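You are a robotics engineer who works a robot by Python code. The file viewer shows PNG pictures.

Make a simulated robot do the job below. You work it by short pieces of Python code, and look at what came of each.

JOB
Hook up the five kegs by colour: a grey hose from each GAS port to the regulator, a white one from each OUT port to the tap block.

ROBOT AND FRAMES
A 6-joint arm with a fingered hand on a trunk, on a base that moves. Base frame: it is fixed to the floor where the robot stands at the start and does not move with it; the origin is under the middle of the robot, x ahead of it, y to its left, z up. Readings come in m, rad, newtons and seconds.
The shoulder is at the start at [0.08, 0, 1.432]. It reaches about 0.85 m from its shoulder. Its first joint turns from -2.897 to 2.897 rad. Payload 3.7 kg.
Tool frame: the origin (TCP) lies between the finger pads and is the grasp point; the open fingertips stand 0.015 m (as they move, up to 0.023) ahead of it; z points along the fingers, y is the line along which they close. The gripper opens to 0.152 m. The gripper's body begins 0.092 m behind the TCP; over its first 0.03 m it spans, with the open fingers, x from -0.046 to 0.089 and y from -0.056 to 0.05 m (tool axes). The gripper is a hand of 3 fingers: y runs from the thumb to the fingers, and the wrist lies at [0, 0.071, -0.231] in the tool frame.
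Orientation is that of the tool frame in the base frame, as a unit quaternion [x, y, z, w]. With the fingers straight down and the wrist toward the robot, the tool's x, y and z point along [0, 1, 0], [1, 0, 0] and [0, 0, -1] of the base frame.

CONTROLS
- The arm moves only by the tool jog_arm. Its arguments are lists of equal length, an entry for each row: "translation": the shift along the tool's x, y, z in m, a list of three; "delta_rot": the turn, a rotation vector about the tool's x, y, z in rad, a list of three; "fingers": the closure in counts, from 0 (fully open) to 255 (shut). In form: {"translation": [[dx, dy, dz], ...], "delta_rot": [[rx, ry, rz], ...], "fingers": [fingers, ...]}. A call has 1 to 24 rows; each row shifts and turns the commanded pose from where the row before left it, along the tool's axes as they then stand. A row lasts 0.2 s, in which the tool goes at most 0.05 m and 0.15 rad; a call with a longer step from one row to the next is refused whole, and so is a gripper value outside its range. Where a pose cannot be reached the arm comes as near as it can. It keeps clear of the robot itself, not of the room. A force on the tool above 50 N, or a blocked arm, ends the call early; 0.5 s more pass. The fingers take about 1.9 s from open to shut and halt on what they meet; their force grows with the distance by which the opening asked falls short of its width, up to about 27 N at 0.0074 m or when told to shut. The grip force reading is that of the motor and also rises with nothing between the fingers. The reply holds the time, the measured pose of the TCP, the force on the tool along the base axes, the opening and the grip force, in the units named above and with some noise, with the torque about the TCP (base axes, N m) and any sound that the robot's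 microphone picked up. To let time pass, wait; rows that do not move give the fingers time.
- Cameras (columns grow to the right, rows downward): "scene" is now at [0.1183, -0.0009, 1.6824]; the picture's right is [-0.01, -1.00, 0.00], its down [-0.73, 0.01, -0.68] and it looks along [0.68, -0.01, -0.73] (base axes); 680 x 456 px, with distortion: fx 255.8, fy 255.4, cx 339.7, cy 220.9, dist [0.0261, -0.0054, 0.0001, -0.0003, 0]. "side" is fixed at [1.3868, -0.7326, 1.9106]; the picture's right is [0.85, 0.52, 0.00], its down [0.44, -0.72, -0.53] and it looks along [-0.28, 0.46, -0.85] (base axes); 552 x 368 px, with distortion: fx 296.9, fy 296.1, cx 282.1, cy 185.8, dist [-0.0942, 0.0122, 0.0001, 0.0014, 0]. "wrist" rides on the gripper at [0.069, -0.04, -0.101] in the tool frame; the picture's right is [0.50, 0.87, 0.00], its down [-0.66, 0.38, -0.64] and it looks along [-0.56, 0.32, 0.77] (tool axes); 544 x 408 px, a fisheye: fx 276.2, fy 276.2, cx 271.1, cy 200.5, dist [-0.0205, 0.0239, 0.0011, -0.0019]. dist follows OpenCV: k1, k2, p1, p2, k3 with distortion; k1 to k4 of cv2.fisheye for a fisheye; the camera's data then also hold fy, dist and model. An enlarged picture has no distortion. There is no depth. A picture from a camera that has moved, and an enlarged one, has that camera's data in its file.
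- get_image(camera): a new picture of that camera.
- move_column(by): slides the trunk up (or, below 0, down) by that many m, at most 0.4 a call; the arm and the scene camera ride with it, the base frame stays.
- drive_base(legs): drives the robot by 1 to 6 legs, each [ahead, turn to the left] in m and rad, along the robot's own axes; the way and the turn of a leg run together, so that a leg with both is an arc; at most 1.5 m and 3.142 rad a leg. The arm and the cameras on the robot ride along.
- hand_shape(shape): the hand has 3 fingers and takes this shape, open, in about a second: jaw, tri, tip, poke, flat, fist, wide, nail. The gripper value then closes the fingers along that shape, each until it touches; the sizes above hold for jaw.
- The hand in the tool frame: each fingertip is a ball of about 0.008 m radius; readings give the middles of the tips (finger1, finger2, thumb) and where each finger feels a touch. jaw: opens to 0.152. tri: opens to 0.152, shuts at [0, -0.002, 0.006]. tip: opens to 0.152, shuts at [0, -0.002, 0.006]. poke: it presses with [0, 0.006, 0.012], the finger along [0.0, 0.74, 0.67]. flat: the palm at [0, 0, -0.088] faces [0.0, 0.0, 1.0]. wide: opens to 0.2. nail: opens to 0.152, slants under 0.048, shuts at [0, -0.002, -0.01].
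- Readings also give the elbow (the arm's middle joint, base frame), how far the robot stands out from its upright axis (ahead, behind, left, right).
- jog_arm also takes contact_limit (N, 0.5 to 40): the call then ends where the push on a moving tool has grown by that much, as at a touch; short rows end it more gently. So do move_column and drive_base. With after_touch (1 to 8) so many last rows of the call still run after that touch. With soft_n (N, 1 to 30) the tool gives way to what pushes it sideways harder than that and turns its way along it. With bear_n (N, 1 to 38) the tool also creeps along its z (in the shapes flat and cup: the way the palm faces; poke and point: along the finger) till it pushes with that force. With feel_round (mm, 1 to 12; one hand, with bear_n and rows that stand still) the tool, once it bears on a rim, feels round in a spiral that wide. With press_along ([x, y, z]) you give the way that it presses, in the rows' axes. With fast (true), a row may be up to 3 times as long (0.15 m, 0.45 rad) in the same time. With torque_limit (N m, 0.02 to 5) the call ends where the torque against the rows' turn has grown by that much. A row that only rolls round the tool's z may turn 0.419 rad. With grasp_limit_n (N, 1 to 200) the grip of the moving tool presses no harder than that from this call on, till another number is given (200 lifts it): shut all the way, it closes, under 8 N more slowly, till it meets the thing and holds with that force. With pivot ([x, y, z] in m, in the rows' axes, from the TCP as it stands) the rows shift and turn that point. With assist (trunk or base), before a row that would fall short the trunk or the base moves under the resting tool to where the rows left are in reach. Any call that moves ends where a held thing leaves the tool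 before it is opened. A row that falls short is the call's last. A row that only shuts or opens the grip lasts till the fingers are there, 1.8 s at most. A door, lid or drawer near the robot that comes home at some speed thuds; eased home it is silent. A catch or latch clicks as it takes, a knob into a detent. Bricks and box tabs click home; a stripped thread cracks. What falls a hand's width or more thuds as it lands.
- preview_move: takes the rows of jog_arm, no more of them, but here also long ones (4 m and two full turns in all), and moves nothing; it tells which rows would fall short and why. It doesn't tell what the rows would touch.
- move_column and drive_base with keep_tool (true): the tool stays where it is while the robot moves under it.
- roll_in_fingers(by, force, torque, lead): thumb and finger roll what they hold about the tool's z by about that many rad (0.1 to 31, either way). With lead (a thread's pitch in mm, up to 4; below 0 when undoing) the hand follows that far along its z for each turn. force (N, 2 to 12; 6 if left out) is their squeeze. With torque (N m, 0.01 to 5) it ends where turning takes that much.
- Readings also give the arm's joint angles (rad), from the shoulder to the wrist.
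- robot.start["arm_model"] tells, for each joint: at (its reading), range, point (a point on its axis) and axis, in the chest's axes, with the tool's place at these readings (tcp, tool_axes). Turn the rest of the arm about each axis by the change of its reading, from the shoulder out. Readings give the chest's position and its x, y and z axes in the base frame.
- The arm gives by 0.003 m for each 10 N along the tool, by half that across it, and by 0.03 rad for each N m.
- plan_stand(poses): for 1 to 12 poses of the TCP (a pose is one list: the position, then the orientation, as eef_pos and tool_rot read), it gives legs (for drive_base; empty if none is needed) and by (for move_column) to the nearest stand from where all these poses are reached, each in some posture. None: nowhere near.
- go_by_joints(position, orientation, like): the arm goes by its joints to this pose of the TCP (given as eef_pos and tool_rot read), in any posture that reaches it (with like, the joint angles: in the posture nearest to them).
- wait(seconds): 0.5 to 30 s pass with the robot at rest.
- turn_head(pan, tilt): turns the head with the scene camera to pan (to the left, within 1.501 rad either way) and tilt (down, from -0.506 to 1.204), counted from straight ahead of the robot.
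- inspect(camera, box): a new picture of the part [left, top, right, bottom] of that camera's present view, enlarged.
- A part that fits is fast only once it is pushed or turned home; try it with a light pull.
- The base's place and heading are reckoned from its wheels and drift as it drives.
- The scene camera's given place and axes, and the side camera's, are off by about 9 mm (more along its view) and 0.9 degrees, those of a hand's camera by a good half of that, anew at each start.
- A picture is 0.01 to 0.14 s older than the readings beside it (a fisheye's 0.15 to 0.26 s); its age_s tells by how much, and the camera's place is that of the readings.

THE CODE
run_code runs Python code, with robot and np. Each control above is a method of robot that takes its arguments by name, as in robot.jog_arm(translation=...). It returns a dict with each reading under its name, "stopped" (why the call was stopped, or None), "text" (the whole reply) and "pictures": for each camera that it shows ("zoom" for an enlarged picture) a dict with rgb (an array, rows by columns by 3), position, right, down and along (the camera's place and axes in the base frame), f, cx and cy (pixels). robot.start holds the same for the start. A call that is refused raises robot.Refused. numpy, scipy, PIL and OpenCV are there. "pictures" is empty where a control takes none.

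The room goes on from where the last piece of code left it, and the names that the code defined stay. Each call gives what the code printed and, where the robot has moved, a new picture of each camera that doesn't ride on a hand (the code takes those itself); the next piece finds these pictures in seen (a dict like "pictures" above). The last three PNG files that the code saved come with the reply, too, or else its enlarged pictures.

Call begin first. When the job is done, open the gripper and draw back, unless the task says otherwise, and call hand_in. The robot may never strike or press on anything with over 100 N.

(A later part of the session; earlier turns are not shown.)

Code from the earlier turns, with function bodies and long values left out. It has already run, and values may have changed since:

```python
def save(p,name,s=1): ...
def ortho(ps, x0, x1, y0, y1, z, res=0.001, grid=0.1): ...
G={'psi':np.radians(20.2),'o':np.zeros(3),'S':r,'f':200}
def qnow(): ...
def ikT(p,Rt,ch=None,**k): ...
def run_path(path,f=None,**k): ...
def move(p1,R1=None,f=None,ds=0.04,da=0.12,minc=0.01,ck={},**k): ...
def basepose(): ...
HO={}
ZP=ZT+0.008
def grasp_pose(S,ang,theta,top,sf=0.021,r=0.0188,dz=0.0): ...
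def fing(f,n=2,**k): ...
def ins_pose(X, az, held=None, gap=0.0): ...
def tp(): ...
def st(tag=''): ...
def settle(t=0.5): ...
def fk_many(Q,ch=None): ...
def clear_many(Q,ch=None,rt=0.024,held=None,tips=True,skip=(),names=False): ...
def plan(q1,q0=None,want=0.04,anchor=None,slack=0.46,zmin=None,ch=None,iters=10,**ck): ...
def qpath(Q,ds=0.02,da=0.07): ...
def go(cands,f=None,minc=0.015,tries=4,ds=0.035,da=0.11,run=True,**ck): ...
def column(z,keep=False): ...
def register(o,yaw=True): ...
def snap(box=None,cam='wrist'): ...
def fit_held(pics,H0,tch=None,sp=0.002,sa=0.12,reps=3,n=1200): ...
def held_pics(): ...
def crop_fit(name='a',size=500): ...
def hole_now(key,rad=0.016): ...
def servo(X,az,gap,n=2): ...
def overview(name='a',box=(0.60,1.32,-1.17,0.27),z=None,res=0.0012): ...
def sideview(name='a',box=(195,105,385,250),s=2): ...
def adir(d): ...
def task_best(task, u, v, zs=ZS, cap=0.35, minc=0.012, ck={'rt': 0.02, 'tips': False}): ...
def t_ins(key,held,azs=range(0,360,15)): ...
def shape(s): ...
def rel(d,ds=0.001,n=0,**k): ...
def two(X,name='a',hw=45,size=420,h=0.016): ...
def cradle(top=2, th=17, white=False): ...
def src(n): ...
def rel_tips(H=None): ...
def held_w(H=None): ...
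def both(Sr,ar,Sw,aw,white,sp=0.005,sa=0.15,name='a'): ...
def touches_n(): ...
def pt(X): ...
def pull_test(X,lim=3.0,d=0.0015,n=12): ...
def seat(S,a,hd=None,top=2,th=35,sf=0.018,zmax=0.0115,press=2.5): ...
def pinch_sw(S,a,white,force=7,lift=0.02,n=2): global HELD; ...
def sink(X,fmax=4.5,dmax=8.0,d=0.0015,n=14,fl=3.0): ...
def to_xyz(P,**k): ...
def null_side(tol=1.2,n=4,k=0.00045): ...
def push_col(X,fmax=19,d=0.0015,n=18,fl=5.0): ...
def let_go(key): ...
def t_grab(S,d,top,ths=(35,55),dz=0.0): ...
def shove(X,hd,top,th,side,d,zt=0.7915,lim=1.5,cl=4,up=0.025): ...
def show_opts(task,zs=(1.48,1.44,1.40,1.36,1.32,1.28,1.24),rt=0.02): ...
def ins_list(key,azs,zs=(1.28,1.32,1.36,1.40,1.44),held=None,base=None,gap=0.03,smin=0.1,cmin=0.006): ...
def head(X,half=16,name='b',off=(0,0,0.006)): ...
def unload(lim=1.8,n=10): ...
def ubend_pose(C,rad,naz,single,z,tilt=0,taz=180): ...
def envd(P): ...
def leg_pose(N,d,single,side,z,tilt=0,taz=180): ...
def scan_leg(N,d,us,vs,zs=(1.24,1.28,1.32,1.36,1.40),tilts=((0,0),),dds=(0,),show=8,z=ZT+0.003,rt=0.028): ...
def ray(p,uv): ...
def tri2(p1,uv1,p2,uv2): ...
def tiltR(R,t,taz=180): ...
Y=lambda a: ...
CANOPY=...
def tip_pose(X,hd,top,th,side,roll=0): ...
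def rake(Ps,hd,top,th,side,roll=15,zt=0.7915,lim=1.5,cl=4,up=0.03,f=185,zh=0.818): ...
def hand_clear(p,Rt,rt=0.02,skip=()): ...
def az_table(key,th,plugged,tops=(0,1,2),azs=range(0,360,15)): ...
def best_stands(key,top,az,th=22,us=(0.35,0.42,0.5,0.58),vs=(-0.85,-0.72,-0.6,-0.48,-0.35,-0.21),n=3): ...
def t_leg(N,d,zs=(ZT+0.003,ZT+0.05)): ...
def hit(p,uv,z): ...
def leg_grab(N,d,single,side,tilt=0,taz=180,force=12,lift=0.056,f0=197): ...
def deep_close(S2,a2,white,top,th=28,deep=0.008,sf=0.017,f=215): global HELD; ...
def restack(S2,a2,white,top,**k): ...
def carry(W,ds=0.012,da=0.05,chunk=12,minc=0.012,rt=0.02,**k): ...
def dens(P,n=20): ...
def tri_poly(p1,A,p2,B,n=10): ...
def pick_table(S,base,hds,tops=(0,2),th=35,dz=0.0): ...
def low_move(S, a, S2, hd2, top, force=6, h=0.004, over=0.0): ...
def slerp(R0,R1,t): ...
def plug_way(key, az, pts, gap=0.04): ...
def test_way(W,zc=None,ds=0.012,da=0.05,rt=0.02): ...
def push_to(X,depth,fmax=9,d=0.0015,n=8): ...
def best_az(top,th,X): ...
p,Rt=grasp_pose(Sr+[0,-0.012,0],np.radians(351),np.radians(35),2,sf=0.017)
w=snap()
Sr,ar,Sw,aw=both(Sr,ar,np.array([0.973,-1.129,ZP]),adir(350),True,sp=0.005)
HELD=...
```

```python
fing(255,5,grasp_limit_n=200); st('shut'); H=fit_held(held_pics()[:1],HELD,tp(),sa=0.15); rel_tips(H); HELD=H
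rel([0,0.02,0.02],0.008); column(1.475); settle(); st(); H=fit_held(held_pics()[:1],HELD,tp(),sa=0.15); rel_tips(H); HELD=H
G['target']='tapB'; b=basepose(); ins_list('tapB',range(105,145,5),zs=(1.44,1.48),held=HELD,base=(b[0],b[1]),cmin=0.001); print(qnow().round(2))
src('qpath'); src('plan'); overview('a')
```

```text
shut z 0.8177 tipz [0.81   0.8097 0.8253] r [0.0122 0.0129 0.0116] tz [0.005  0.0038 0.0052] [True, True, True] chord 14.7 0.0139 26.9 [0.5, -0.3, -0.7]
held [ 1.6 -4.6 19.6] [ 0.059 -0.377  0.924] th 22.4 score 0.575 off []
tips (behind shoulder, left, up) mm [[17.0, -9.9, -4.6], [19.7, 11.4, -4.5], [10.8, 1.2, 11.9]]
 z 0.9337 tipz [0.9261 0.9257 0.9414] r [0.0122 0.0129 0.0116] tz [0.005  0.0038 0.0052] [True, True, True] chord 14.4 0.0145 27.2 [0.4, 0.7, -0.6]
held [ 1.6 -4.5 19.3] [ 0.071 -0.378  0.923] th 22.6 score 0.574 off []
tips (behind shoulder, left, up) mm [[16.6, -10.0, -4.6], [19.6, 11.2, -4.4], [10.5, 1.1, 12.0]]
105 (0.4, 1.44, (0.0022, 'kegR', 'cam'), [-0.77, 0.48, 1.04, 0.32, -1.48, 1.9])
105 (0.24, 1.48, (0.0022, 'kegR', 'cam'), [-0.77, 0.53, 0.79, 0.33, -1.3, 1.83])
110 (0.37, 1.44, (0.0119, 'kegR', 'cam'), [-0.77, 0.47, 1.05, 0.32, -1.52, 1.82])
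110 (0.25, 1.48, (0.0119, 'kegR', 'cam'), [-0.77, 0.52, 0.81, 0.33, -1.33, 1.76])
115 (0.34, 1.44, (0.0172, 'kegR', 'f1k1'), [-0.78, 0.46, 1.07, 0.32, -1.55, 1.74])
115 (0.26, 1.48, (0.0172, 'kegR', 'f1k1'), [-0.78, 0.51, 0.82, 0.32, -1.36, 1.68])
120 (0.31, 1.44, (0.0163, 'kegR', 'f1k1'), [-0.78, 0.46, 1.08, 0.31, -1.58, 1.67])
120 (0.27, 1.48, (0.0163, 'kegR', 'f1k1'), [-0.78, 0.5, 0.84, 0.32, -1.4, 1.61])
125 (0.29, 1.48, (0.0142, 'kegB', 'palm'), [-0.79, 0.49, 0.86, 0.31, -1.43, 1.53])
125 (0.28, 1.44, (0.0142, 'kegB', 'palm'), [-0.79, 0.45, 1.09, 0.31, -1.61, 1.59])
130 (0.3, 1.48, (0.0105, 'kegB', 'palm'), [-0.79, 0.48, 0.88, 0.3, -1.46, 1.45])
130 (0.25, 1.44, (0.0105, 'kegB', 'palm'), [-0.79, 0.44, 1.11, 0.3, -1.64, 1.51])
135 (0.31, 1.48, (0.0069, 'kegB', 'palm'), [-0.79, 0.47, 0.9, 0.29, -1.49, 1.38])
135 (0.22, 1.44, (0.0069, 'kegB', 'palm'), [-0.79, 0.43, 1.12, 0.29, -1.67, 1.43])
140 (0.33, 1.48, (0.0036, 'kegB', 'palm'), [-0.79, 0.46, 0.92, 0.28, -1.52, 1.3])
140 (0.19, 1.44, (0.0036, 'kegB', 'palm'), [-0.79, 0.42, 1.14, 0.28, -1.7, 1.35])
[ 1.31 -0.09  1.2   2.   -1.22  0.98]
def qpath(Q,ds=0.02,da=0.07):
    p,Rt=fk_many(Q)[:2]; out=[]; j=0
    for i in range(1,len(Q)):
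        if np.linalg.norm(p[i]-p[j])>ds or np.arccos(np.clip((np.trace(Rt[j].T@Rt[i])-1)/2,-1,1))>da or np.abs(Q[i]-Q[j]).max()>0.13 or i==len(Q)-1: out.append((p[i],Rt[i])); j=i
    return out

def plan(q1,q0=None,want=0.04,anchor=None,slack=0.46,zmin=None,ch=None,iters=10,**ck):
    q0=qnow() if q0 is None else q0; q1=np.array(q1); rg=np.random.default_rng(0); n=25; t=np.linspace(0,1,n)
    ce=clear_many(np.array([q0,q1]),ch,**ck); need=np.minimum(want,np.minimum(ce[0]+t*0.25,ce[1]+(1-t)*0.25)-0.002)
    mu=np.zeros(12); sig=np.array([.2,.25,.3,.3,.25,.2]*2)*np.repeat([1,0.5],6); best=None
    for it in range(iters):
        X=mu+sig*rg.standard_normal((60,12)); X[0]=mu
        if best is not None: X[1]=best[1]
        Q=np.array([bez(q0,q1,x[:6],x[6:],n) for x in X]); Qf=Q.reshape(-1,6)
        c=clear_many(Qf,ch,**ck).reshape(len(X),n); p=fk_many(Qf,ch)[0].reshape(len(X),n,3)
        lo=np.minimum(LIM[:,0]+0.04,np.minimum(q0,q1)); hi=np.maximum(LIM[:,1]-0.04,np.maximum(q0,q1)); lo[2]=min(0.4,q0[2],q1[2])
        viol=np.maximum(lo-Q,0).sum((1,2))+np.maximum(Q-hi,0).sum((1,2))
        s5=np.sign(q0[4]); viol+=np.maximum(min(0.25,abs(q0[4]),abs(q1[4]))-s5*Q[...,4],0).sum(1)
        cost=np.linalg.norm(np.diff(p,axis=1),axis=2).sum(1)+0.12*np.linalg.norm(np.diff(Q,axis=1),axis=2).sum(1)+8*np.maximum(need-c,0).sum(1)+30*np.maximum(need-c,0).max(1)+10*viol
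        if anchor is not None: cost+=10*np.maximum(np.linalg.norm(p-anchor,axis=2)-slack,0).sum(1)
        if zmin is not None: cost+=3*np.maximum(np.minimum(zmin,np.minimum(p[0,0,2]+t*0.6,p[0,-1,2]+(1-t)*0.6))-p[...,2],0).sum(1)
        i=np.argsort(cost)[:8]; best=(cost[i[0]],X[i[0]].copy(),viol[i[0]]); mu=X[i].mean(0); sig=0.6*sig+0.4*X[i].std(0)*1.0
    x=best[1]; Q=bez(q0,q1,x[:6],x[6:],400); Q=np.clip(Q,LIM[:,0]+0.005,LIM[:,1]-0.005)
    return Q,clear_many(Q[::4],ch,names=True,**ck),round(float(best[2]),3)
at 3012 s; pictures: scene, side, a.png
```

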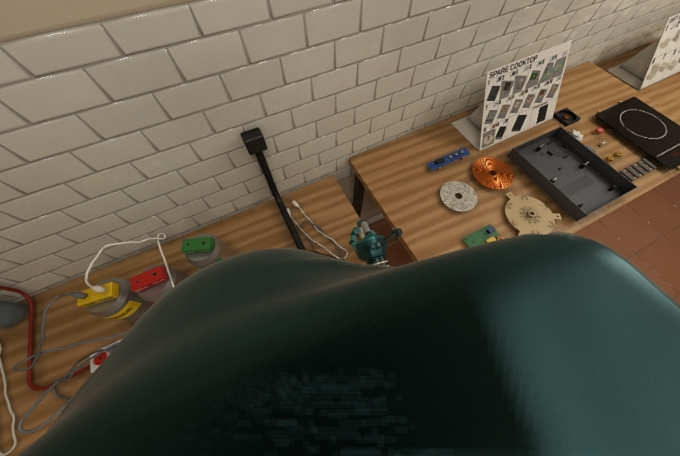

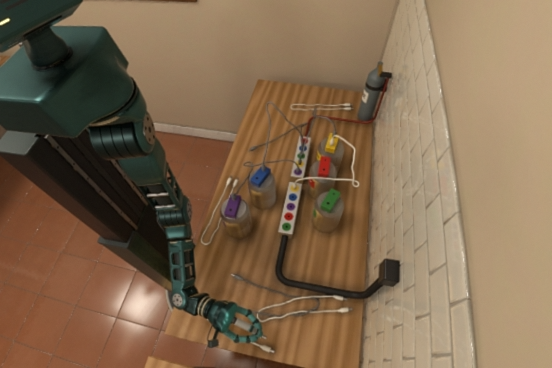

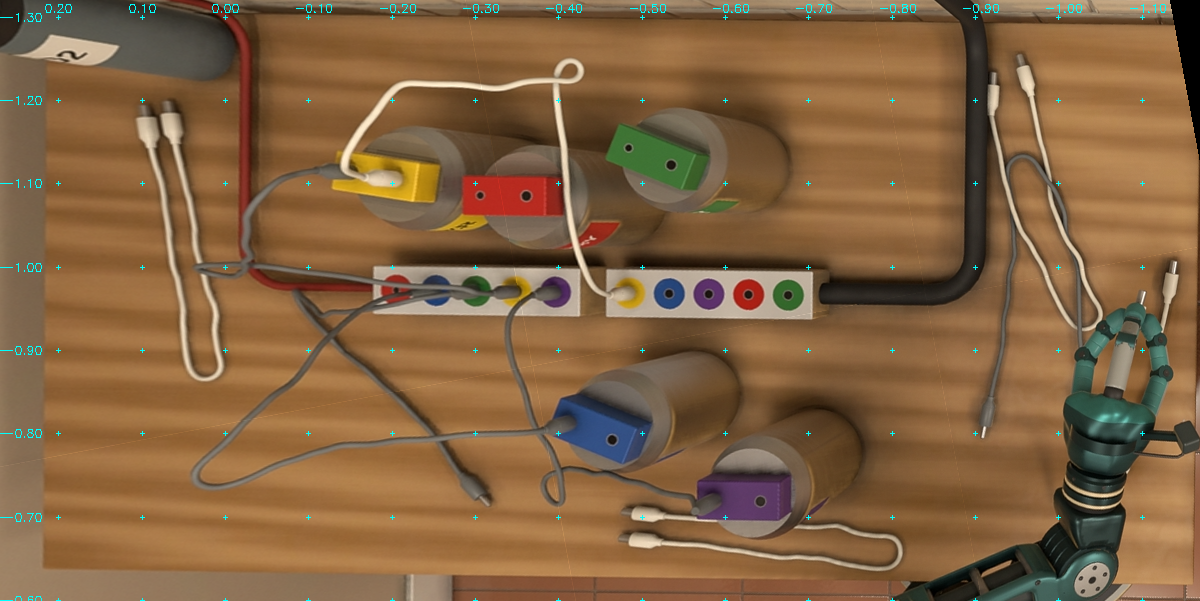

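```python
def plan_to(key,az,gap,zmin,want=0.04,iters=16,anchor=None,slack=0.46):
    p,Rt=ins_pose(HO[key],np.radians(az),gap=gap); c=[q for q in ikT(p,Rt) if q[4]<0]; q0=qnow(); c.sort(key=lambda q:np.abs(q-q0).sum()); print('goal',[q.round(2).tolist() for q in c])
    Q,cl,v=plan(c[0],want=want,zmin=zmin,iters=iters,held=HELD,rt=0.016,anchor=anchor,slack=slack); print(cl,v,'q2min',Q[:,1].min().round(2),'q3min',Q[:,2].min().round(2))
    P,RT=fk_many(Q)[:2]
    for i in range(0,len(Q),40): print(i,(P[i]+RT[i]@HELD['S']).round(2),(RT[i]@HELD['a']).round(2),Q[i].round(2))
    return Q
def run_joint(Q,ds=0.02,da=0.07,chunk=16,flim=4.0):
    path=qpath(Q,ds,da)
    for i in range(0,len(path),chunk):
        r=run_path(path[i:i+chunk]); F=np.array(r['wrist_force'])
        if r['stopped'] or touches_n()<2 or np.linalg.norm(F)>flim or 'out of reach' in r['text']: st('!! %d'%i); return False
    settle(); st('carried'); return True
G['canopy']=False
Q=plan_to('tapB',118,0.05,1.12)
```

```text
goal [[-0.76, 0.45, 1.14, 0.32, -1.63, 1.72]]
(0.0312, 'kegR', 'f1k1', 99) 0.0 q2min -0.09 q3min 1.14
0 [ 0.97 -1.11  0.93] [ 0.95 -0.29 -0.11] [ 1.31 -0.09  1.2   2.   -1.22  0.98]
40 [ 1.05 -1.02  1.01] [ 0.99  0.16 -0.02] [ 1.03 -0.03  1.39  1.9  -1.37  1.09]
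80 [ 1.09 -0.89  1.07] [ 0.82  0.57 -0.02] [ 0.76  0.03  1.57  1.82 -1.51  1.23]
120 [ 1.08 -0.77  1.12] [ 0.52  0.85 -0.1 ] [ 0.5   0.09  1.74  1.75 -1.65  1.38]
160 [ 1.03 -0.67  1.14] [ 0.19  0.95 -0.23] [ 0.24  0.15  1.88  1.68 -1.77  1.55]
200 [ 0.98 -0.6   1.14] [-0.06  0.92 -0.38] [-0.    0.2   1.97  1.59 -1.86  1.71]
240 [ 0.94 -0.56  1.13] [-0.21  0.83 -0.52] [-0.22  0.26  1.97  1.46 -1.91  1.84]
280 [ 0.93 -0.53  1.09] [-0.26  0.71 -0.65] [-0.4   0.31  1.89  1.27 -1.9   1.9 ]
320 [ 0.93 -0.51  1.04] [-0.23  0.56 -0.8 ] [-0.54  0.36  1.7   1.   -1.85  1.9 ]
360 [ 0.95 -0.52  0.96] [-0.15  0.32 -0.94] [-0.66  0.41  1.44  0.67 -1.75  1.83]
at 3012 s; pictures: none, as the robot has not moved
```

```python
ok=run_joint(Q[:170]); overview('a',box=(0.60,1.32,-1.2,-0.3),res=0.001)
```

```text
carried z 1.1491 tipz [1.1472 1.1377 1.1543] r [0.0122 0.0122 0.0117] tz [0.005  0.0043 0.0037] [True, True, True] chord 13.0 0.0156 27.1 [-0.1, -0.3, -1.1]
at 3019 s; pictures: scene, side, a.png
```

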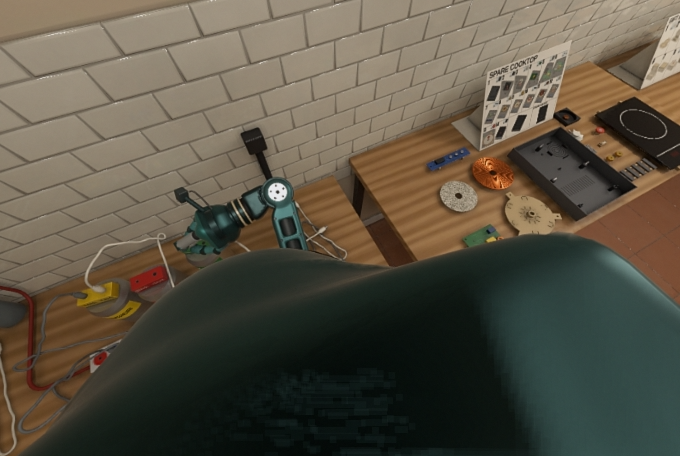

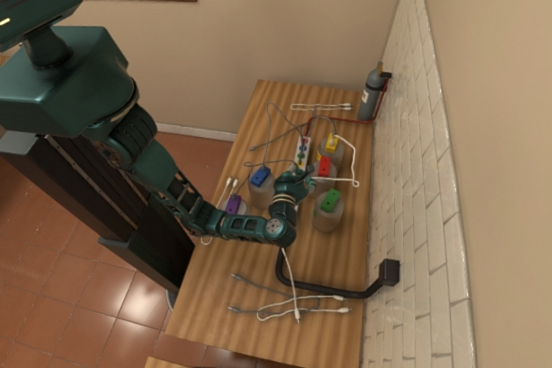

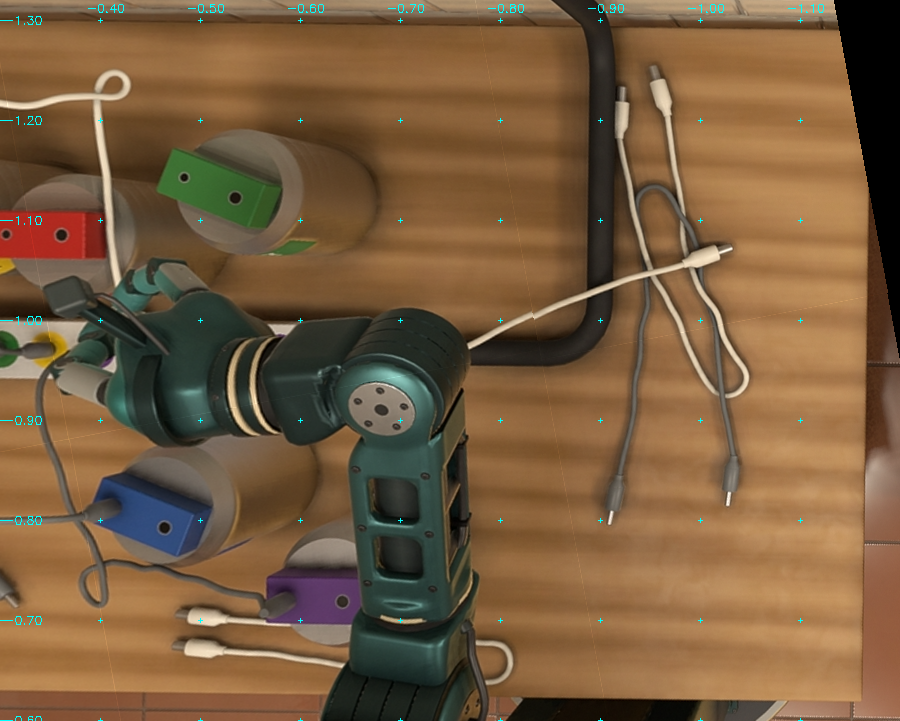

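```python
ok=run_joint(Q[169:],ds=0.016,da=0.06)
X=hole_now('tapB')
if X is not None: register({'tapB':X})
X=HO['tapB']
H=fit_held(held_pics(),HELD,tp(),sa=0.12); rel_tips(H); HELD=H; crop_fit('b'); print(pt(X)); overview('a',box=(0.60,1.32,-1.2,-0.3),res=0.001)
```

```text
carried z 0.9152 tipz [0.9121 0.9142 0.9077] r [0.0122 0.0122 0.0118] tz [0.005  0.0043 0.0032] [True, True, True] chord 12.4 0.015 27.1 [0.8, -0.2, -0.3]
hole tapB [-0.5 -0.6] r 5.23
registered 1 shift [-0.5 -0.6] yaw 0.0 res 0.0
held [ 1.4 -3.  19.4] [ 0.057 -0.269  0.961] th 16.0 score 0.461 off [-0.5  1. ]
tips (behind shoulder, left, up) mm [[15.8, -10.0, -4.9], [17.6, 11.2, -4.3], [13.3, -0.4, 12.8]]
[ 2.8 -2.1 50.7]
at 3028 s; pictures: scene, side, b.png, a.png
```

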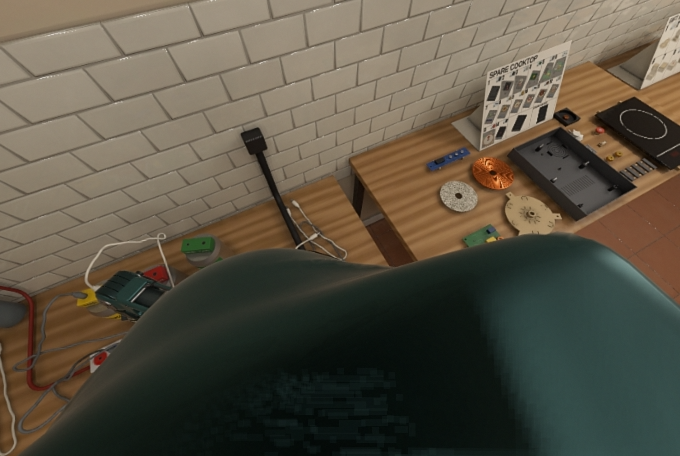

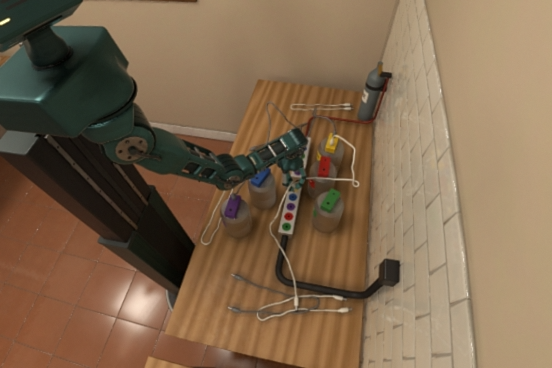

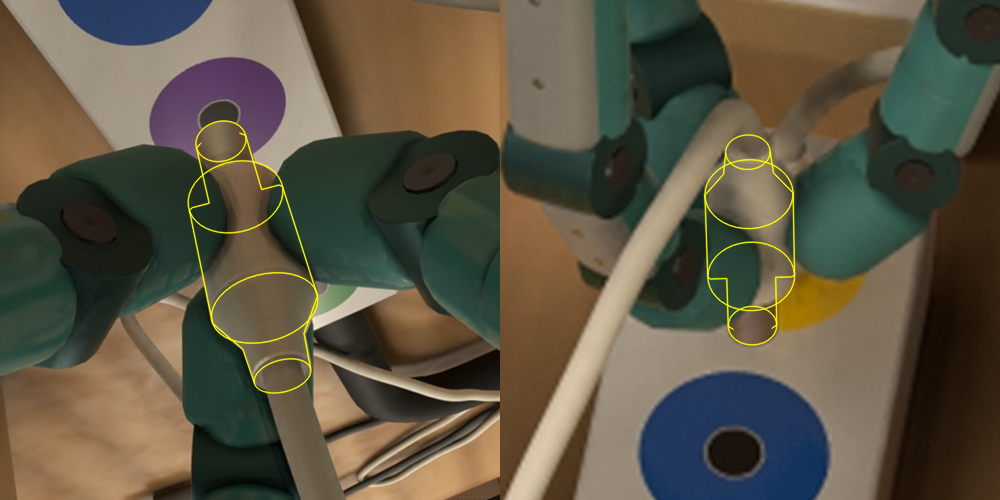

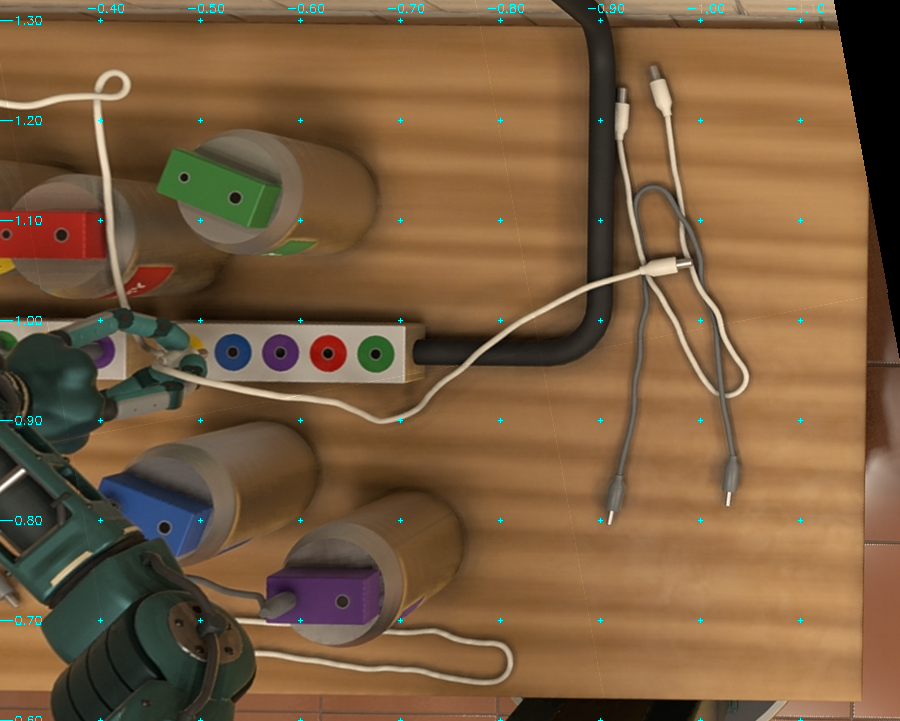

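```python
b=basepose(); ins_list('tapB',range(105,140,5),zs=(1.46,),held=HELD,base=(b[0],b[1]),cmin=-0.01)
def approach(key,az,gaps=(0.02,0.006)):
    global HELD
    X=HO[key]
    for g in gaps:
        servo(X,az,g); H=fit_held(held_pics(),HELD,tp(),sa=0.06); HELD=H
    X2=hole_now(key); rel_tips(); print(pt(X)); two(X,'a')
approach('tapB',120)
```

```text
105 (0.4, 1.46, (-0.0001, 'kegR', 'cam'), [-0.71, 0.44, 1.03, 0.43, -1.43, 1.78])
110 (0.4, 1.46, (0.0083, 'kegR', 'cam'), [-0.71, 0.45, 1.02, 0.43, -1.46, 1.7])
115 (0.39, 1.46, (0.0171, 'kegR', 'cam'), [-0.72, 0.45, 1.02, 0.43, -1.5, 1.62])
120 (0.36, 1.46, (0.017, 'kegR', 'f1k1'), [-0.72, 0.45, 1.02, 0.43, -1.53, 1.55])
125 (0.33, 1.46, (0.016, 'kegR', 'f1k1'), [-0.72, 0.45, 1.02, 0.42, -1.56, 1.47])
130 (0.29, 1.46, (0.0157, 'kegR', 'f1k1'), [-0.72, 0.45, 1.01, 0.41, -1.6, 1.39])
135 (0.26, 1.46, (0.013, 'kegB', 'tb'), [-0.73, 0.45, 1.01, 0.4, -1.63, 1.31])
held [ 1.3 -2.7 19.6] [ 0.054 -0.262  0.964] th 15.5 score 0.43 off [-0.8  0.6]
held [ 1.4 -2.5 19. ] [ 0.031 -0.237  0.971] th 13.8 score 0.44 off [-1.   0.5]
hole not seen
tips (behind shoulder, left, up) mm [[15.3, -9.7, -5.0], [16.6, 11.6, -4.6], [13.2, -0.0, 12.8]]
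[-0.2 -0.1  6.4]
at 3031 s; pictures: scene, side, a.png
```

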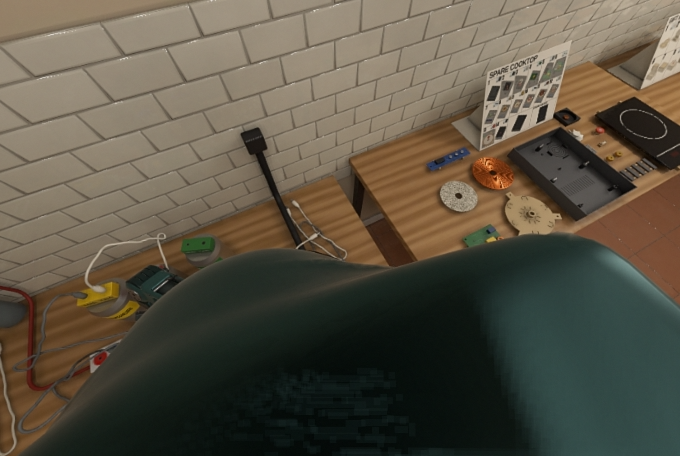

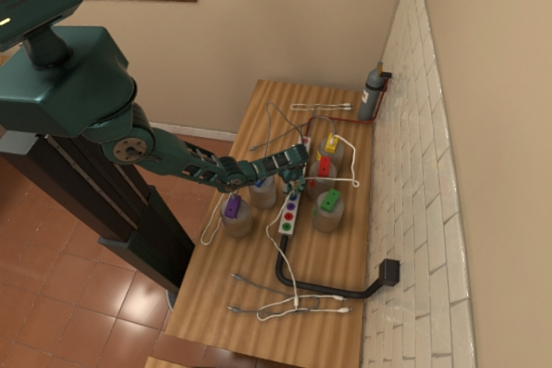

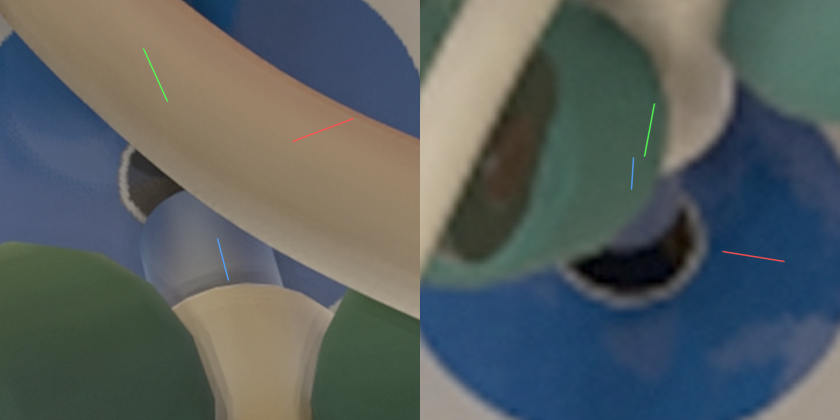

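```python
servo(X+[0.0004,0,0],120,0.002); z,F=sink(X,dmax=8.0); two(X,'a'); st()
if z<-4.5:
    sn=push_col(X,fmax=19); st(); two(X,'b')
```

```text
[(0.1, -0.2, 0.3), (-0.5, -0.4, 0.4), (-2.1, -0.2, 0.4), (-3.5, 1.4, 1.0), (-3.9, 2.8, 1.4), (-5.1, 3.3, 0.6), (-7.2, 1.9, 1.2), (-8.6, 3.1, 1.5)]
 z 0.8558 tipz [0.8521 0.8534 0.849 ] r [0.0122 0.0122 0.0113] tz [0.005  0.0043 0.0043] [True, True, True] chord 13.3 0.015 26.7 [-1.8, 0.1, 2.9]
['heard: snap']
[(-9.0, 4.6, 0.8), (-10.9, 6.8, 0.9), (-11.8, 7.8, 0.5), (-11.6, 9.3, 0.3), (-12.8, 11.5, 0.9), (-13.9, 9.4, 0.3), (-16.6, 9.8, 0.3, 'SNAP'), (-16.4, 11.7, 0.4)]
 z 0.848 tipz [0.8444 0.8455 0.8412] r [0.0139 0.0122 0.0113] tz [0.0052 0.0043 0.0043] [True, True, True] chord 14.0 0.0155 27.2 [0.3, 0.3, 11.8]
at 3056 s; pictures: scene, side, a.png, b.png
```

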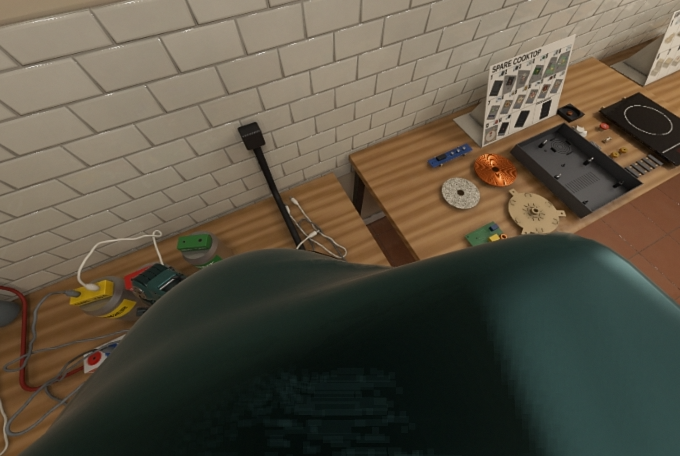

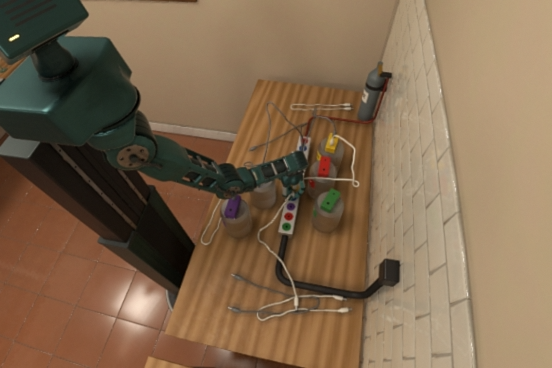

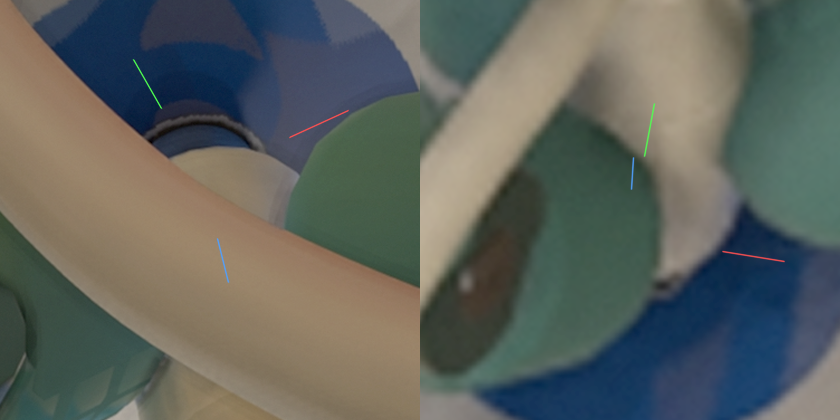

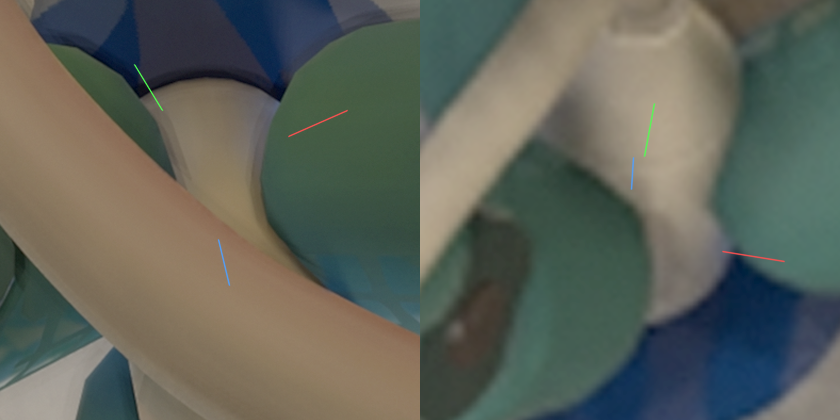

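```python
pull_test(X,lim=1.2,n=14); let_go('tapB'); save(snap(),'a')
r=rel([0,0,0.05],0.006,contact_limit=3); settle(); st(); save(snap(),'b'); sideview('c',(225,145,375,335),1)
```

```text
pull [(-16.3, 10.0), (-16.2, 7.5), (-16.7, 2.8), (-16.1, 0.5), (-15.9, -2.3)]
214 z 0.8526 tipz [0.8494 0.8507 0.8452] r [0.0166 0.0155 0.0155] tz [0.0048 0.0043 0.0039] [False, False, False] chord None 0.025 0.0 [0.6, 0.6, -0.5]
off z 0.8901 tipz [0.8859 0.8879 0.8789] r [0.0242 0.0236 0.0247] tz [0.0067 0.0057 0.0055] [False, False, False] chord None 0.0342 0.1 [0.5, 1.1, -1.0]
 z 0.9393 tipz [0.935  0.9371 0.9281] r [0.0242 0.0236 0.0247] tz [0.0067 0.0057 0.0055] [False, False, False] chord None 0.0342 0.1 [0.1, -0.8, 0.6]
at 3072 s; pictures: scene, side, a.png, b.png, c.png
```

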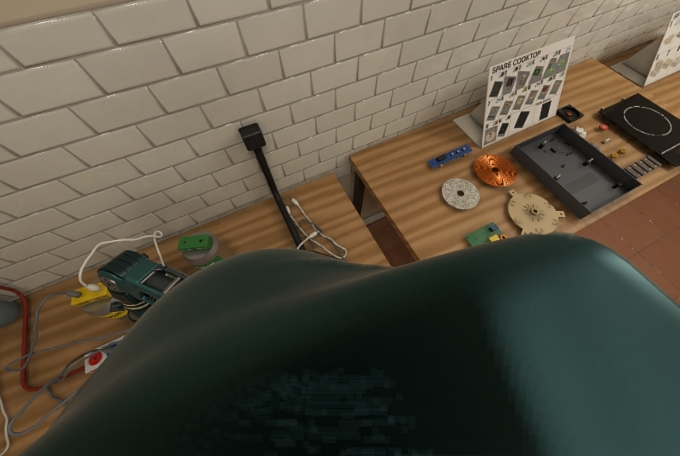

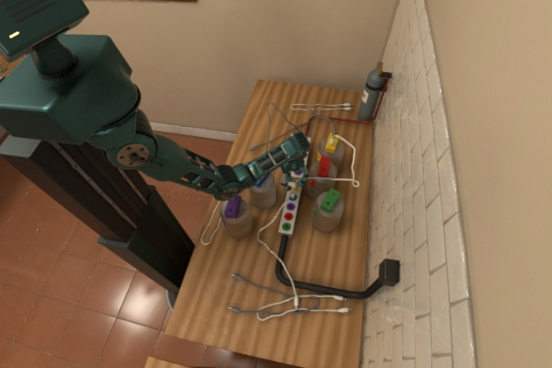

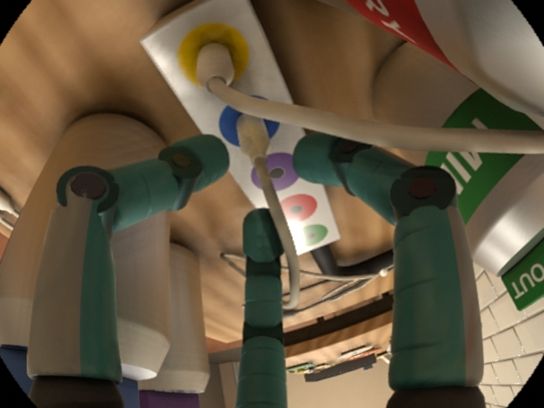

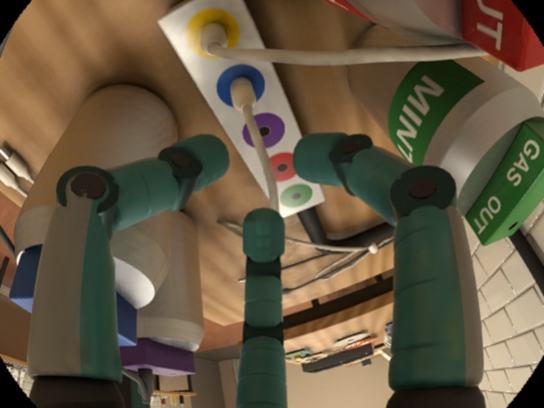

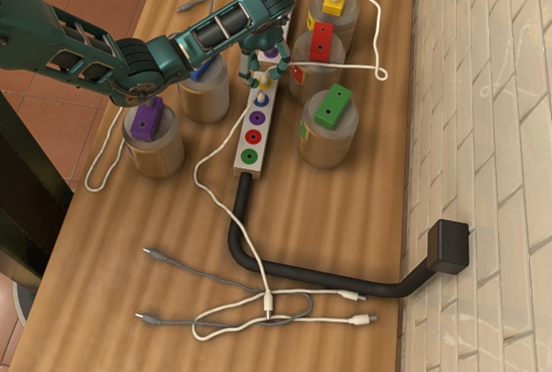

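```python
column(1.48); rel([0,0,0.03],0.006,contact_limit=3); settle()
for key in ('Bo','Po','Ro','Go'):
  G['target']=key; print(key)
  for base in [(0.575,-0.84),(0.48,-0.84),(0.38,-0.84),(0.28,-0.84)]:
    for top in (0,2):
        row=[]
        for az in range(0,360,20):
            r=task_best(t_ins(key,cradle(top,20,True),[az]),base[0],base[1],minc=0.006,cap=0.5)
            if r[0]>0.12: row.append('%d:%.2f@%.2f(%.1f)'%(az,r[0],r[2],r[3][0][5]))
        print(base,'top',top,' '.join(row))
G['target']=None
```

```text
Bo
(0.575, -0.84) top 0 220:0.24@1.48(-1.6) 240:0.26@1.48(-1.9) 260:0.22@1.48(-2.3) 320:0.28@1.48(2.5) 340:0.23@1.48(2.3)
(0.575, -0.84) top 2 20:0.13@1.48(-2.6)
(0.48, -0.84) top 0 200:0.20@1.48(-1.5) 220:0.47@1.48(-1.8) 240:0.40@1.48(-2.2) 260:0.23@1.48(-2.7) 300:0.19@1.48(2.7) 320:0.37@1.48(2.4) 340:0.20@1.48(2.1)
(0.48, -0.84) top 2 0:0.18@1.48(-2.5) 20:0.17@1.48(-2.8) 100:0.13@1.48(2.3)
(0.38, -0.84) top 0 180:0.16@1.48(-1.3) 200:0.40@1.48(-1.6) 220:0.53@1.48(-1.9) 240:0.43@1.48(-2.4) 260:0.15@1.28(-2.8) 300:0.29@1.48(2.5) 320:0.43@1.48(2.2) 340:0.25@1.48(1.9)
(0.38, -0.84) top 2 0:0.31@1.48(-2.6) 80:0.18@1.48(2.4) 100:0.23@1.48(2.1) 320:0.18@1.48(-1.9) 340:0.29@1.48(-2.3)
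(0.28, -0.84) top 0 160:0.15@1.48(-0.9) 180:0.37@1.48(-1.3) 200:0.53@1.48(-1.6) 220:0.53@1.48(-2.0) 240:0.35@1.48(-2.5) 280:0.16@1.48(2.7) 300:0.37@1.48(2.3) 320:0.34@1.36(2.3)
(0.28, -0.84) top 2 0:0.25@1.40(-2.7) 80:0.19@1.40(2.3) 100:0.27@1.44(1.9) 120:0.20@1.44(1.6) 140:0.19@1.48(1.2) 280:0.21@1.48(-1.3) 300:0.23@1.44(-1.7) 320:0.27@1.44(-2.0) 340:0.33@1.40(-2.3)
Po
(0.575, -0.84) top 0 
(0.575, -0.84) top 2 
(0.48, -0.84) top 0 200:0.13@1.48(-1.5) 300:0.25@1.48(2.3)
(0.48, -0.84) top 2 
(0.38, -0.84) top 0 180:0.20@1.48(-1.5) 200:0.32@1.48(-1.8) 220:0.27@1.48(-2.2) 240:0.15@1.44(-2.8) 280:0.24@1.48(2.6) 300:0.29@1.48(2.3)
(0.38, -0.84) top 2 40:0.14@1.48(2.8) 60:0.13@1.48(2.5) 340:0.13@1.48(-2.6)
(0.28, -0.84) top 0 180:0.37@1.48(-1.6) 200:0.53@1.48(-1.9) 220:0.43@1.48(-2.4) 240:0.14@1.32(-2.8) 280:0.27@1.48(2.5) 300:0.39@1.48(2.3) 320:0.20@1.48(2.0)
(0.28, -0.84) top 2 40:0.20@1.48(2.7) 60:0.27@1.48(2.4) 320:0.23@1.48(-2.3) 340:0.30@1.48(-2.6)
Ro
(0.575, -0.84) top 0 180:0.28@1.48(-1.1) 200:0.49@1.48(-1.4) 220:0.53@1.48(-1.8) 240:0.52@1.48(-2.2) 260:0.19@1.24(-2.8) 300:0.30@1.48(2.5) 320:0.42@1.40(2.3) 340:0.24@1.32(2.2)
(0.575, -0.84) top 2 0:0.32@1.36(-2.5) 20:0.15@1.40(-2.8) 60:0.17@1.40(2.8) 80:0.32@1.36(2.5) 100:0.32@1.40(2.1) 120:0.25@1.44(1.8) 140:0.16@1.44(1.5) 160:0.15@1.48(1.1) 280:0.16@1.48(-1.1) 300:0.17@1.44(-1.5) 320:0.25@1.44(-1.8) 340:0.31@1.40(-2.2)
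(0.48, -0.84) top 0 180:0.25@1.32(-1.4) 200:0.47@1.36(-1.7) 220:0.53@1.40(-2.0) 240:0.45@1.44(-2.3) 260:0.13@1.28(-2.9) 280:0.14@1.48(2.6) 300:0.26@1.32(2.6)
(0.48, -0.84) top 2 
(0.38, -0.84) top 0 220:0.26@1.24(-2.1) 240:0.31@1.20(-2.5)
(0.38, -0.84) top 2 
(0.28, -0.84) top 0 
(0.28, -0.84) top 2 
Go
(0.575, -0.84) top 0 180:0.35@1.48(-1.4) 200:0.53@1.48(-1.8) 220:0.53@1.48(-2.1) 240:0.26@1.48(-2.7) 280:0.20@1.48(2.7) 300:0.43@1.48(2.3) 320:0.34@1.44(2.1)
(0.575, -0.84) top 2 0:0.20@1.48(-2.7) 60:0.35@1.48(2.5) 80:0.39@1.48(2.2) 100:0.27@1.48(1.9) 120:0.14@1.48(1.6) 300:0.23@1.48(-1.8) 320:0.35@1.48(-2.1) 340:0.41@1.48(-2.4)
(0.48, -0.84) top 0 160:0.21@1.40(-1.2) 180:0.44@1.44(-1.5) 200:0.53@1.44(-1.8) 220:0.53@1.48(-2.2) 240:0.21@1.44(-2.7) 280:0.27@1.44(2.5) 300:0.36@1.32(2.4)
(0.48, -0.84) top 2 80:0.17@1.24(2.2) 100:0.18@1.32(1.8) 120:0.14@1.36(1.5) 280:0.14@1.36(-1.5) 300:0.17@1.32(-1.8) 320:0.17@1.24(-2.2)
(0.38, -0.84) top 0 180:0.16@1.24(-1.6) 200:0.41@1.24(-2.0) 220:0.44@1.28(-2.4) 240:0.17@1.32(-2.8)
(0.38, -0.84) top 2 
(0.28, -0.84) top 0 
(0.28, -0.84) top 2
at 3076 s; pictures: scene, side
```

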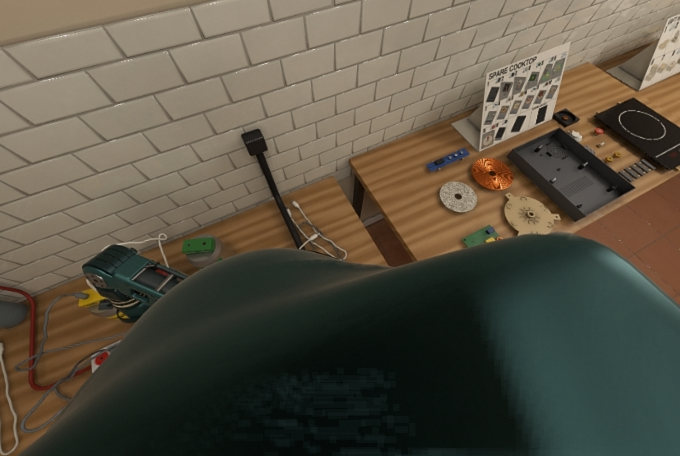

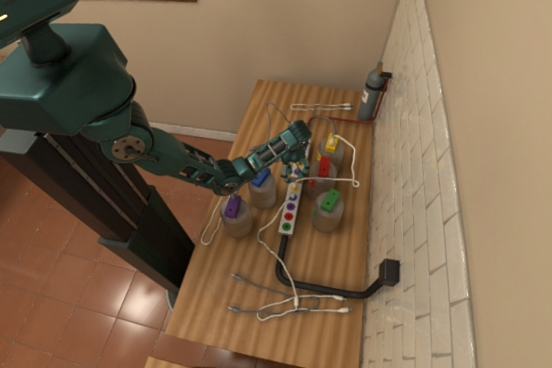

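```python
p,Rt=leg_pose(np.array([0.98,-0.80,0]),290,0,1,1.0)
opts=[]
for single in (0,1,2):
    for side in (1,-1):
        a=[[q for q in ikT(*leg_pose(np.array(N_),d,single,side,z)) if q[4]<0] for N_,d,z in (([1.012,-0.84,0],295,0.805),([0.96,-0.87,0],250,0.93),([0.95,-0.84,0],205,0.83))]
        print(single,side,[x[0].round(2).tolist() if x else None for x in a])
print(qnow().round(2))
```

```text
0 1 [[0.13, 0.61, 0.34, 0.32, -1.58, 0.4], None, [0.25, -0.09, 1.5, 0.69, -1.21, 1.77]]
0 -1 [[-0.11, 0.07, 1.22, -0.62, -0.84, -2.08], [-0.1, -0.01, 1.8, -0.71, -1.71, -1.75], [-0.14, 0.16, 1.2, -0.5, -1.86, -0.82]]
1 1 [[-0.16, 0.3, 0.9, -0.67, -1.45, -1.13], None, None]
1 -1 [[0.22, 0.27, 0.95, 0.71, -1.37, 1.26], [0.32, -0.1, 1.9, 0.58, -1.4, 2.16], [0.01, -0.19, 1.6, -0.1, -0.72, -2.99]]
2 1 [[0.14, 0.04, 1.26, 0.51, -0.75, 2.31], [0.05, -0.18, 1.98, -0.23, -1.13, -2.8], [-0.22, -0.05, 1.47, -0.71, -1.32, -1.62]]
2 -1 [None, None, [0.23, 0.14, 1.24, 0.56, -1.8, 0.94]]
[-0.68  0.41  1.49  0.48 -1.87  1.78]
at 3076 s; pictures: none, as the robot has not moved
```

```python
G['canopy']=True; fing(200)
p,Rt=leg_pose(np.array([1.005,-0.83,0]),295,0,-1,0.93)
c=[q for q in ikT(p,Rt) if q[4]<0]
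Q=go(c,rt=0.026,run=False,zmin=1.12,iters=14); P=fk_many(Q)[0]; print(P[::40].round(2),Q[:,1].min())
run_path(qpath(Q,0.025,0.1),contact_limit=6) if False else None
```

```text
[[ 0.97 -0.56  0.99]
 [ 1.05 -0.57  1.05]
 [ 1.1  -0.58  1.13]
 [ 1.13 -0.6   1.19]
 [ 1.14 -0.62  1.23]
 [ 1.14 -0.64  1.23]
 [ 1.13 -0.66  1.19]
 [ 1.11 -0.69  1.13]
 [ 1.09 -0.73  1.06]
 [ 1.05 -0.78  0.99]] -0.0036036634176013684
at 3076 s; pictures: scene, side
```

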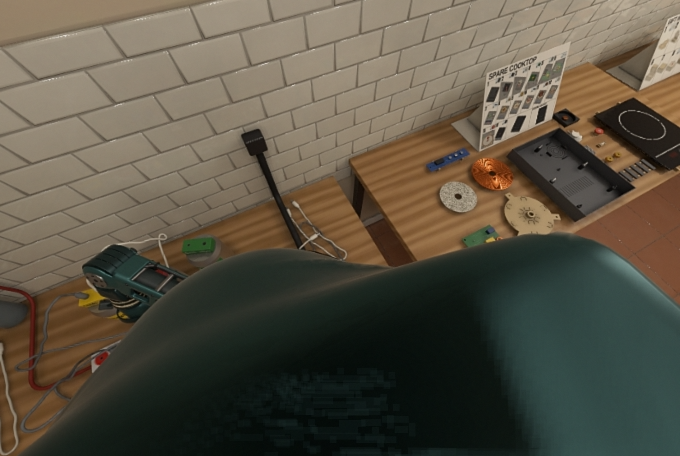

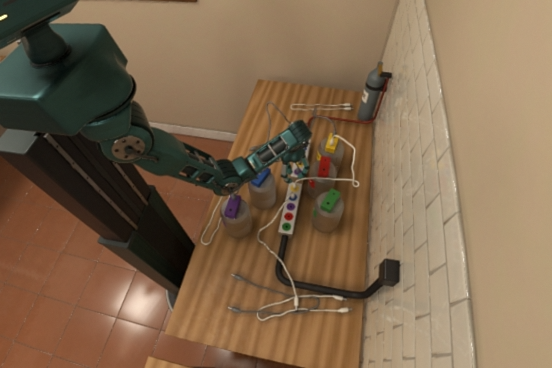

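```python
tri_poly(G['w1'],[(330,12),(300,10),(240,8),(190,10),(150,12),(137,35),(133,70),(128,105),(145,145),(165,162)],G['s1'],[(228,190),(232,178),(245,172),(300,171),(360,174),(366,172),(364,150),(363,120),(362,100),(345,84),(325,73),(316,78)])
print(CANOPY)
```

```text
(330, 12) [([1.001, -0.519, 0.921], np.float64(0.7))]
(300, 10) [([1.031, -0.517, 0.928], np.float64(3.1))]
(240, 8) [([1.093, -0.516, 0.944], np.float64(2.3))]
(190, 10) [([1.144, -0.516, 0.955], np.float64(0.5))]
(150, 12) [([1.191, -0.517, 0.963], np.float64(2.8))]
(137, 35) [([1.194, -0.498, 0.987], np.float64(1.1))]
(133, 70) [([1.185, -0.467, 1.013], np.float64(0.0))]
(128, 105) [([1.176, -0.442, 1.042], np.float64(0.3))]
(145, 145) [([1.134, -0.426, 1.08], np.float64(0.5)), ([1.091, -0.467, 1.127], np.float64(0.2))]
(165, 162) [([1.106, -0.423, 1.093], np.float64(0.2))]
{'cB': ((0.84, -0.56, 0.95), (1.0, -0.23, 1.07)), 'cY': ((0.96, -0.38, 0.9), (1.12, -0.13, 1.04)), 'cP': ((0.76, -0.7, 0.85), (0.98, -0.4, 1.04))}
at 3076 s; pictures: none, as the robot has not moved
```

```python
CANOPY['cW2a']=((0.99,-0.525,0.90),(1.21,-0.51,0.965)); CANOPY['cW2b']=((1.09,-0.51,0.97),(1.20,-0.37,1.10))
Q=go(c,rt=0.026,run=False,zmin=1.12,iters=14); print(fk_many(Q)[0][::50].round(2),Q[:,1].min())
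run_path(qpath(Q,0.025,0.1)); settle(); shape('nail'); fing(150); st()
w=snap(); s=snap((250,215,340,315),'side'); G['w1'],G['s1']=w,s; save(w,'a'); save(s,'b')
```

```text
[[ 0.97 -0.56  0.99]
 [ 1.06 -0.57  1.07]
 [ 1.12 -0.59  1.16]
 [ 1.14 -0.62  1.22]
 [ 1.14 -0.64  1.23]
 [ 1.13 -0.67  1.18]
 [ 1.1  -0.71  1.1 ]
 [ 1.06 -0.77  1.01]] -0.0036036634176013684
 z 0.9309 tipz [0.9314 0.9307 0.9304] r [0.0372 0.0367 0.0402] tz [-0.0005  0.0001  0.0005] [False, False, False] chord None 0.0617 0.1 [0.1, 0.3, -0.3]
at 3089 s; pictures: scene, side, a.png, b.png
```

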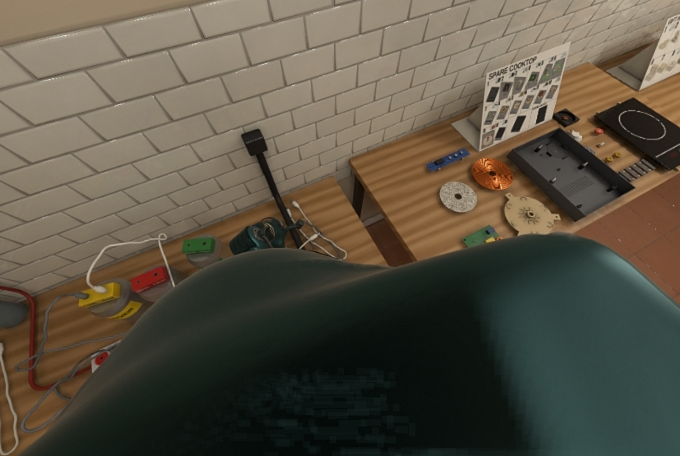

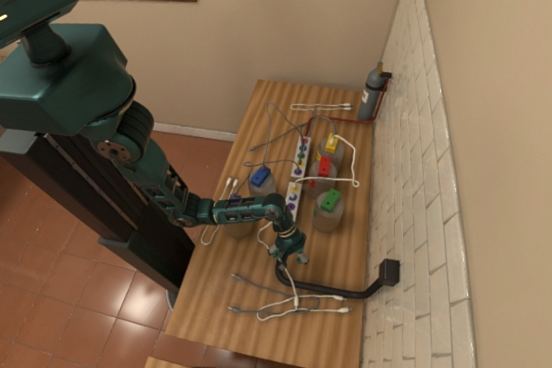

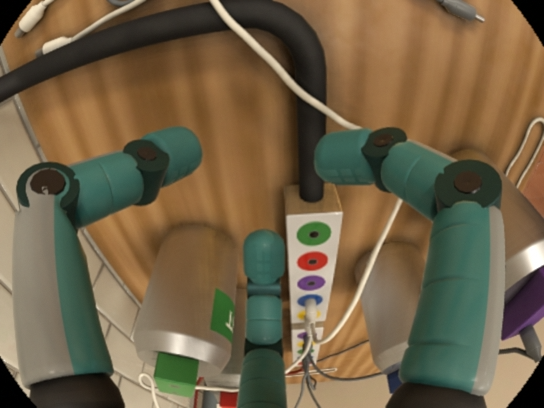

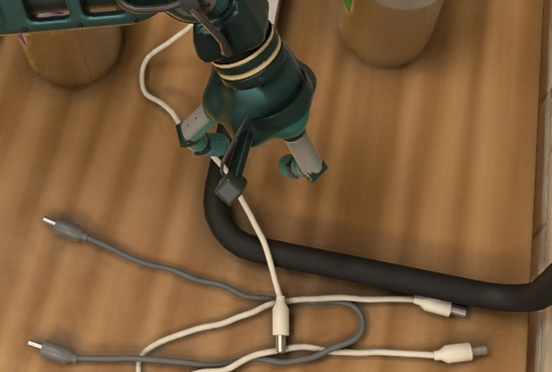

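```python
tri_poly(w,[(215,3),(228,19),(240,32),(255,46),(270,60),(283,74),(295,88),(325,110),(360,129),(400,200),(380,250)],s,[(280,295),(274,268),(268,250),(260,232),(248,212),(238,197),(215,165),(178,122),(160,103),(143,92),(143,68),(160,48),(190,28)])
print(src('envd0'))
```

```text
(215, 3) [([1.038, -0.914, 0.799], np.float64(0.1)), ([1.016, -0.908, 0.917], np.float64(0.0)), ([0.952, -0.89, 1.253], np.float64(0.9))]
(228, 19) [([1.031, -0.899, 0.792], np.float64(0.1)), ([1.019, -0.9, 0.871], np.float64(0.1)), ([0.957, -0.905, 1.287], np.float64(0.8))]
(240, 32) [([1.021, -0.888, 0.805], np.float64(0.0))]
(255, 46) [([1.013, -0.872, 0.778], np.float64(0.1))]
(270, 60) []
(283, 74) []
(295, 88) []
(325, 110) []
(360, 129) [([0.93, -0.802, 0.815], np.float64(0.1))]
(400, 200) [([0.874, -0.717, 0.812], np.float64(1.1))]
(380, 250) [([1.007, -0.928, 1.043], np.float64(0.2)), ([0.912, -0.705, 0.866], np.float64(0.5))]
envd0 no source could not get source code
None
at 3089 s; pictures: none, as the robot has not moved
```

```python
G['canopy']=False
p,Rt=leg_pose(np.array([0.905,-0.775,0]),308,0,-1,0.89)
move(p,Rt,ds=0.015,minc=0.005,ck={'rt':0.04},contact_limit=4); settle(); print(qnow().round(2), clear_many(qnow()[None],rt=0.04,names=True))
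w2=snap(); save(w2,'a'); G['w2']=w2
```

```text
[-0.43 -0.27  1.9  -0.55 -1.18 -2.21] (0.0133, 'self', 'elbow', 0)
at 3094 s; pictures: scene, side, a.png
```

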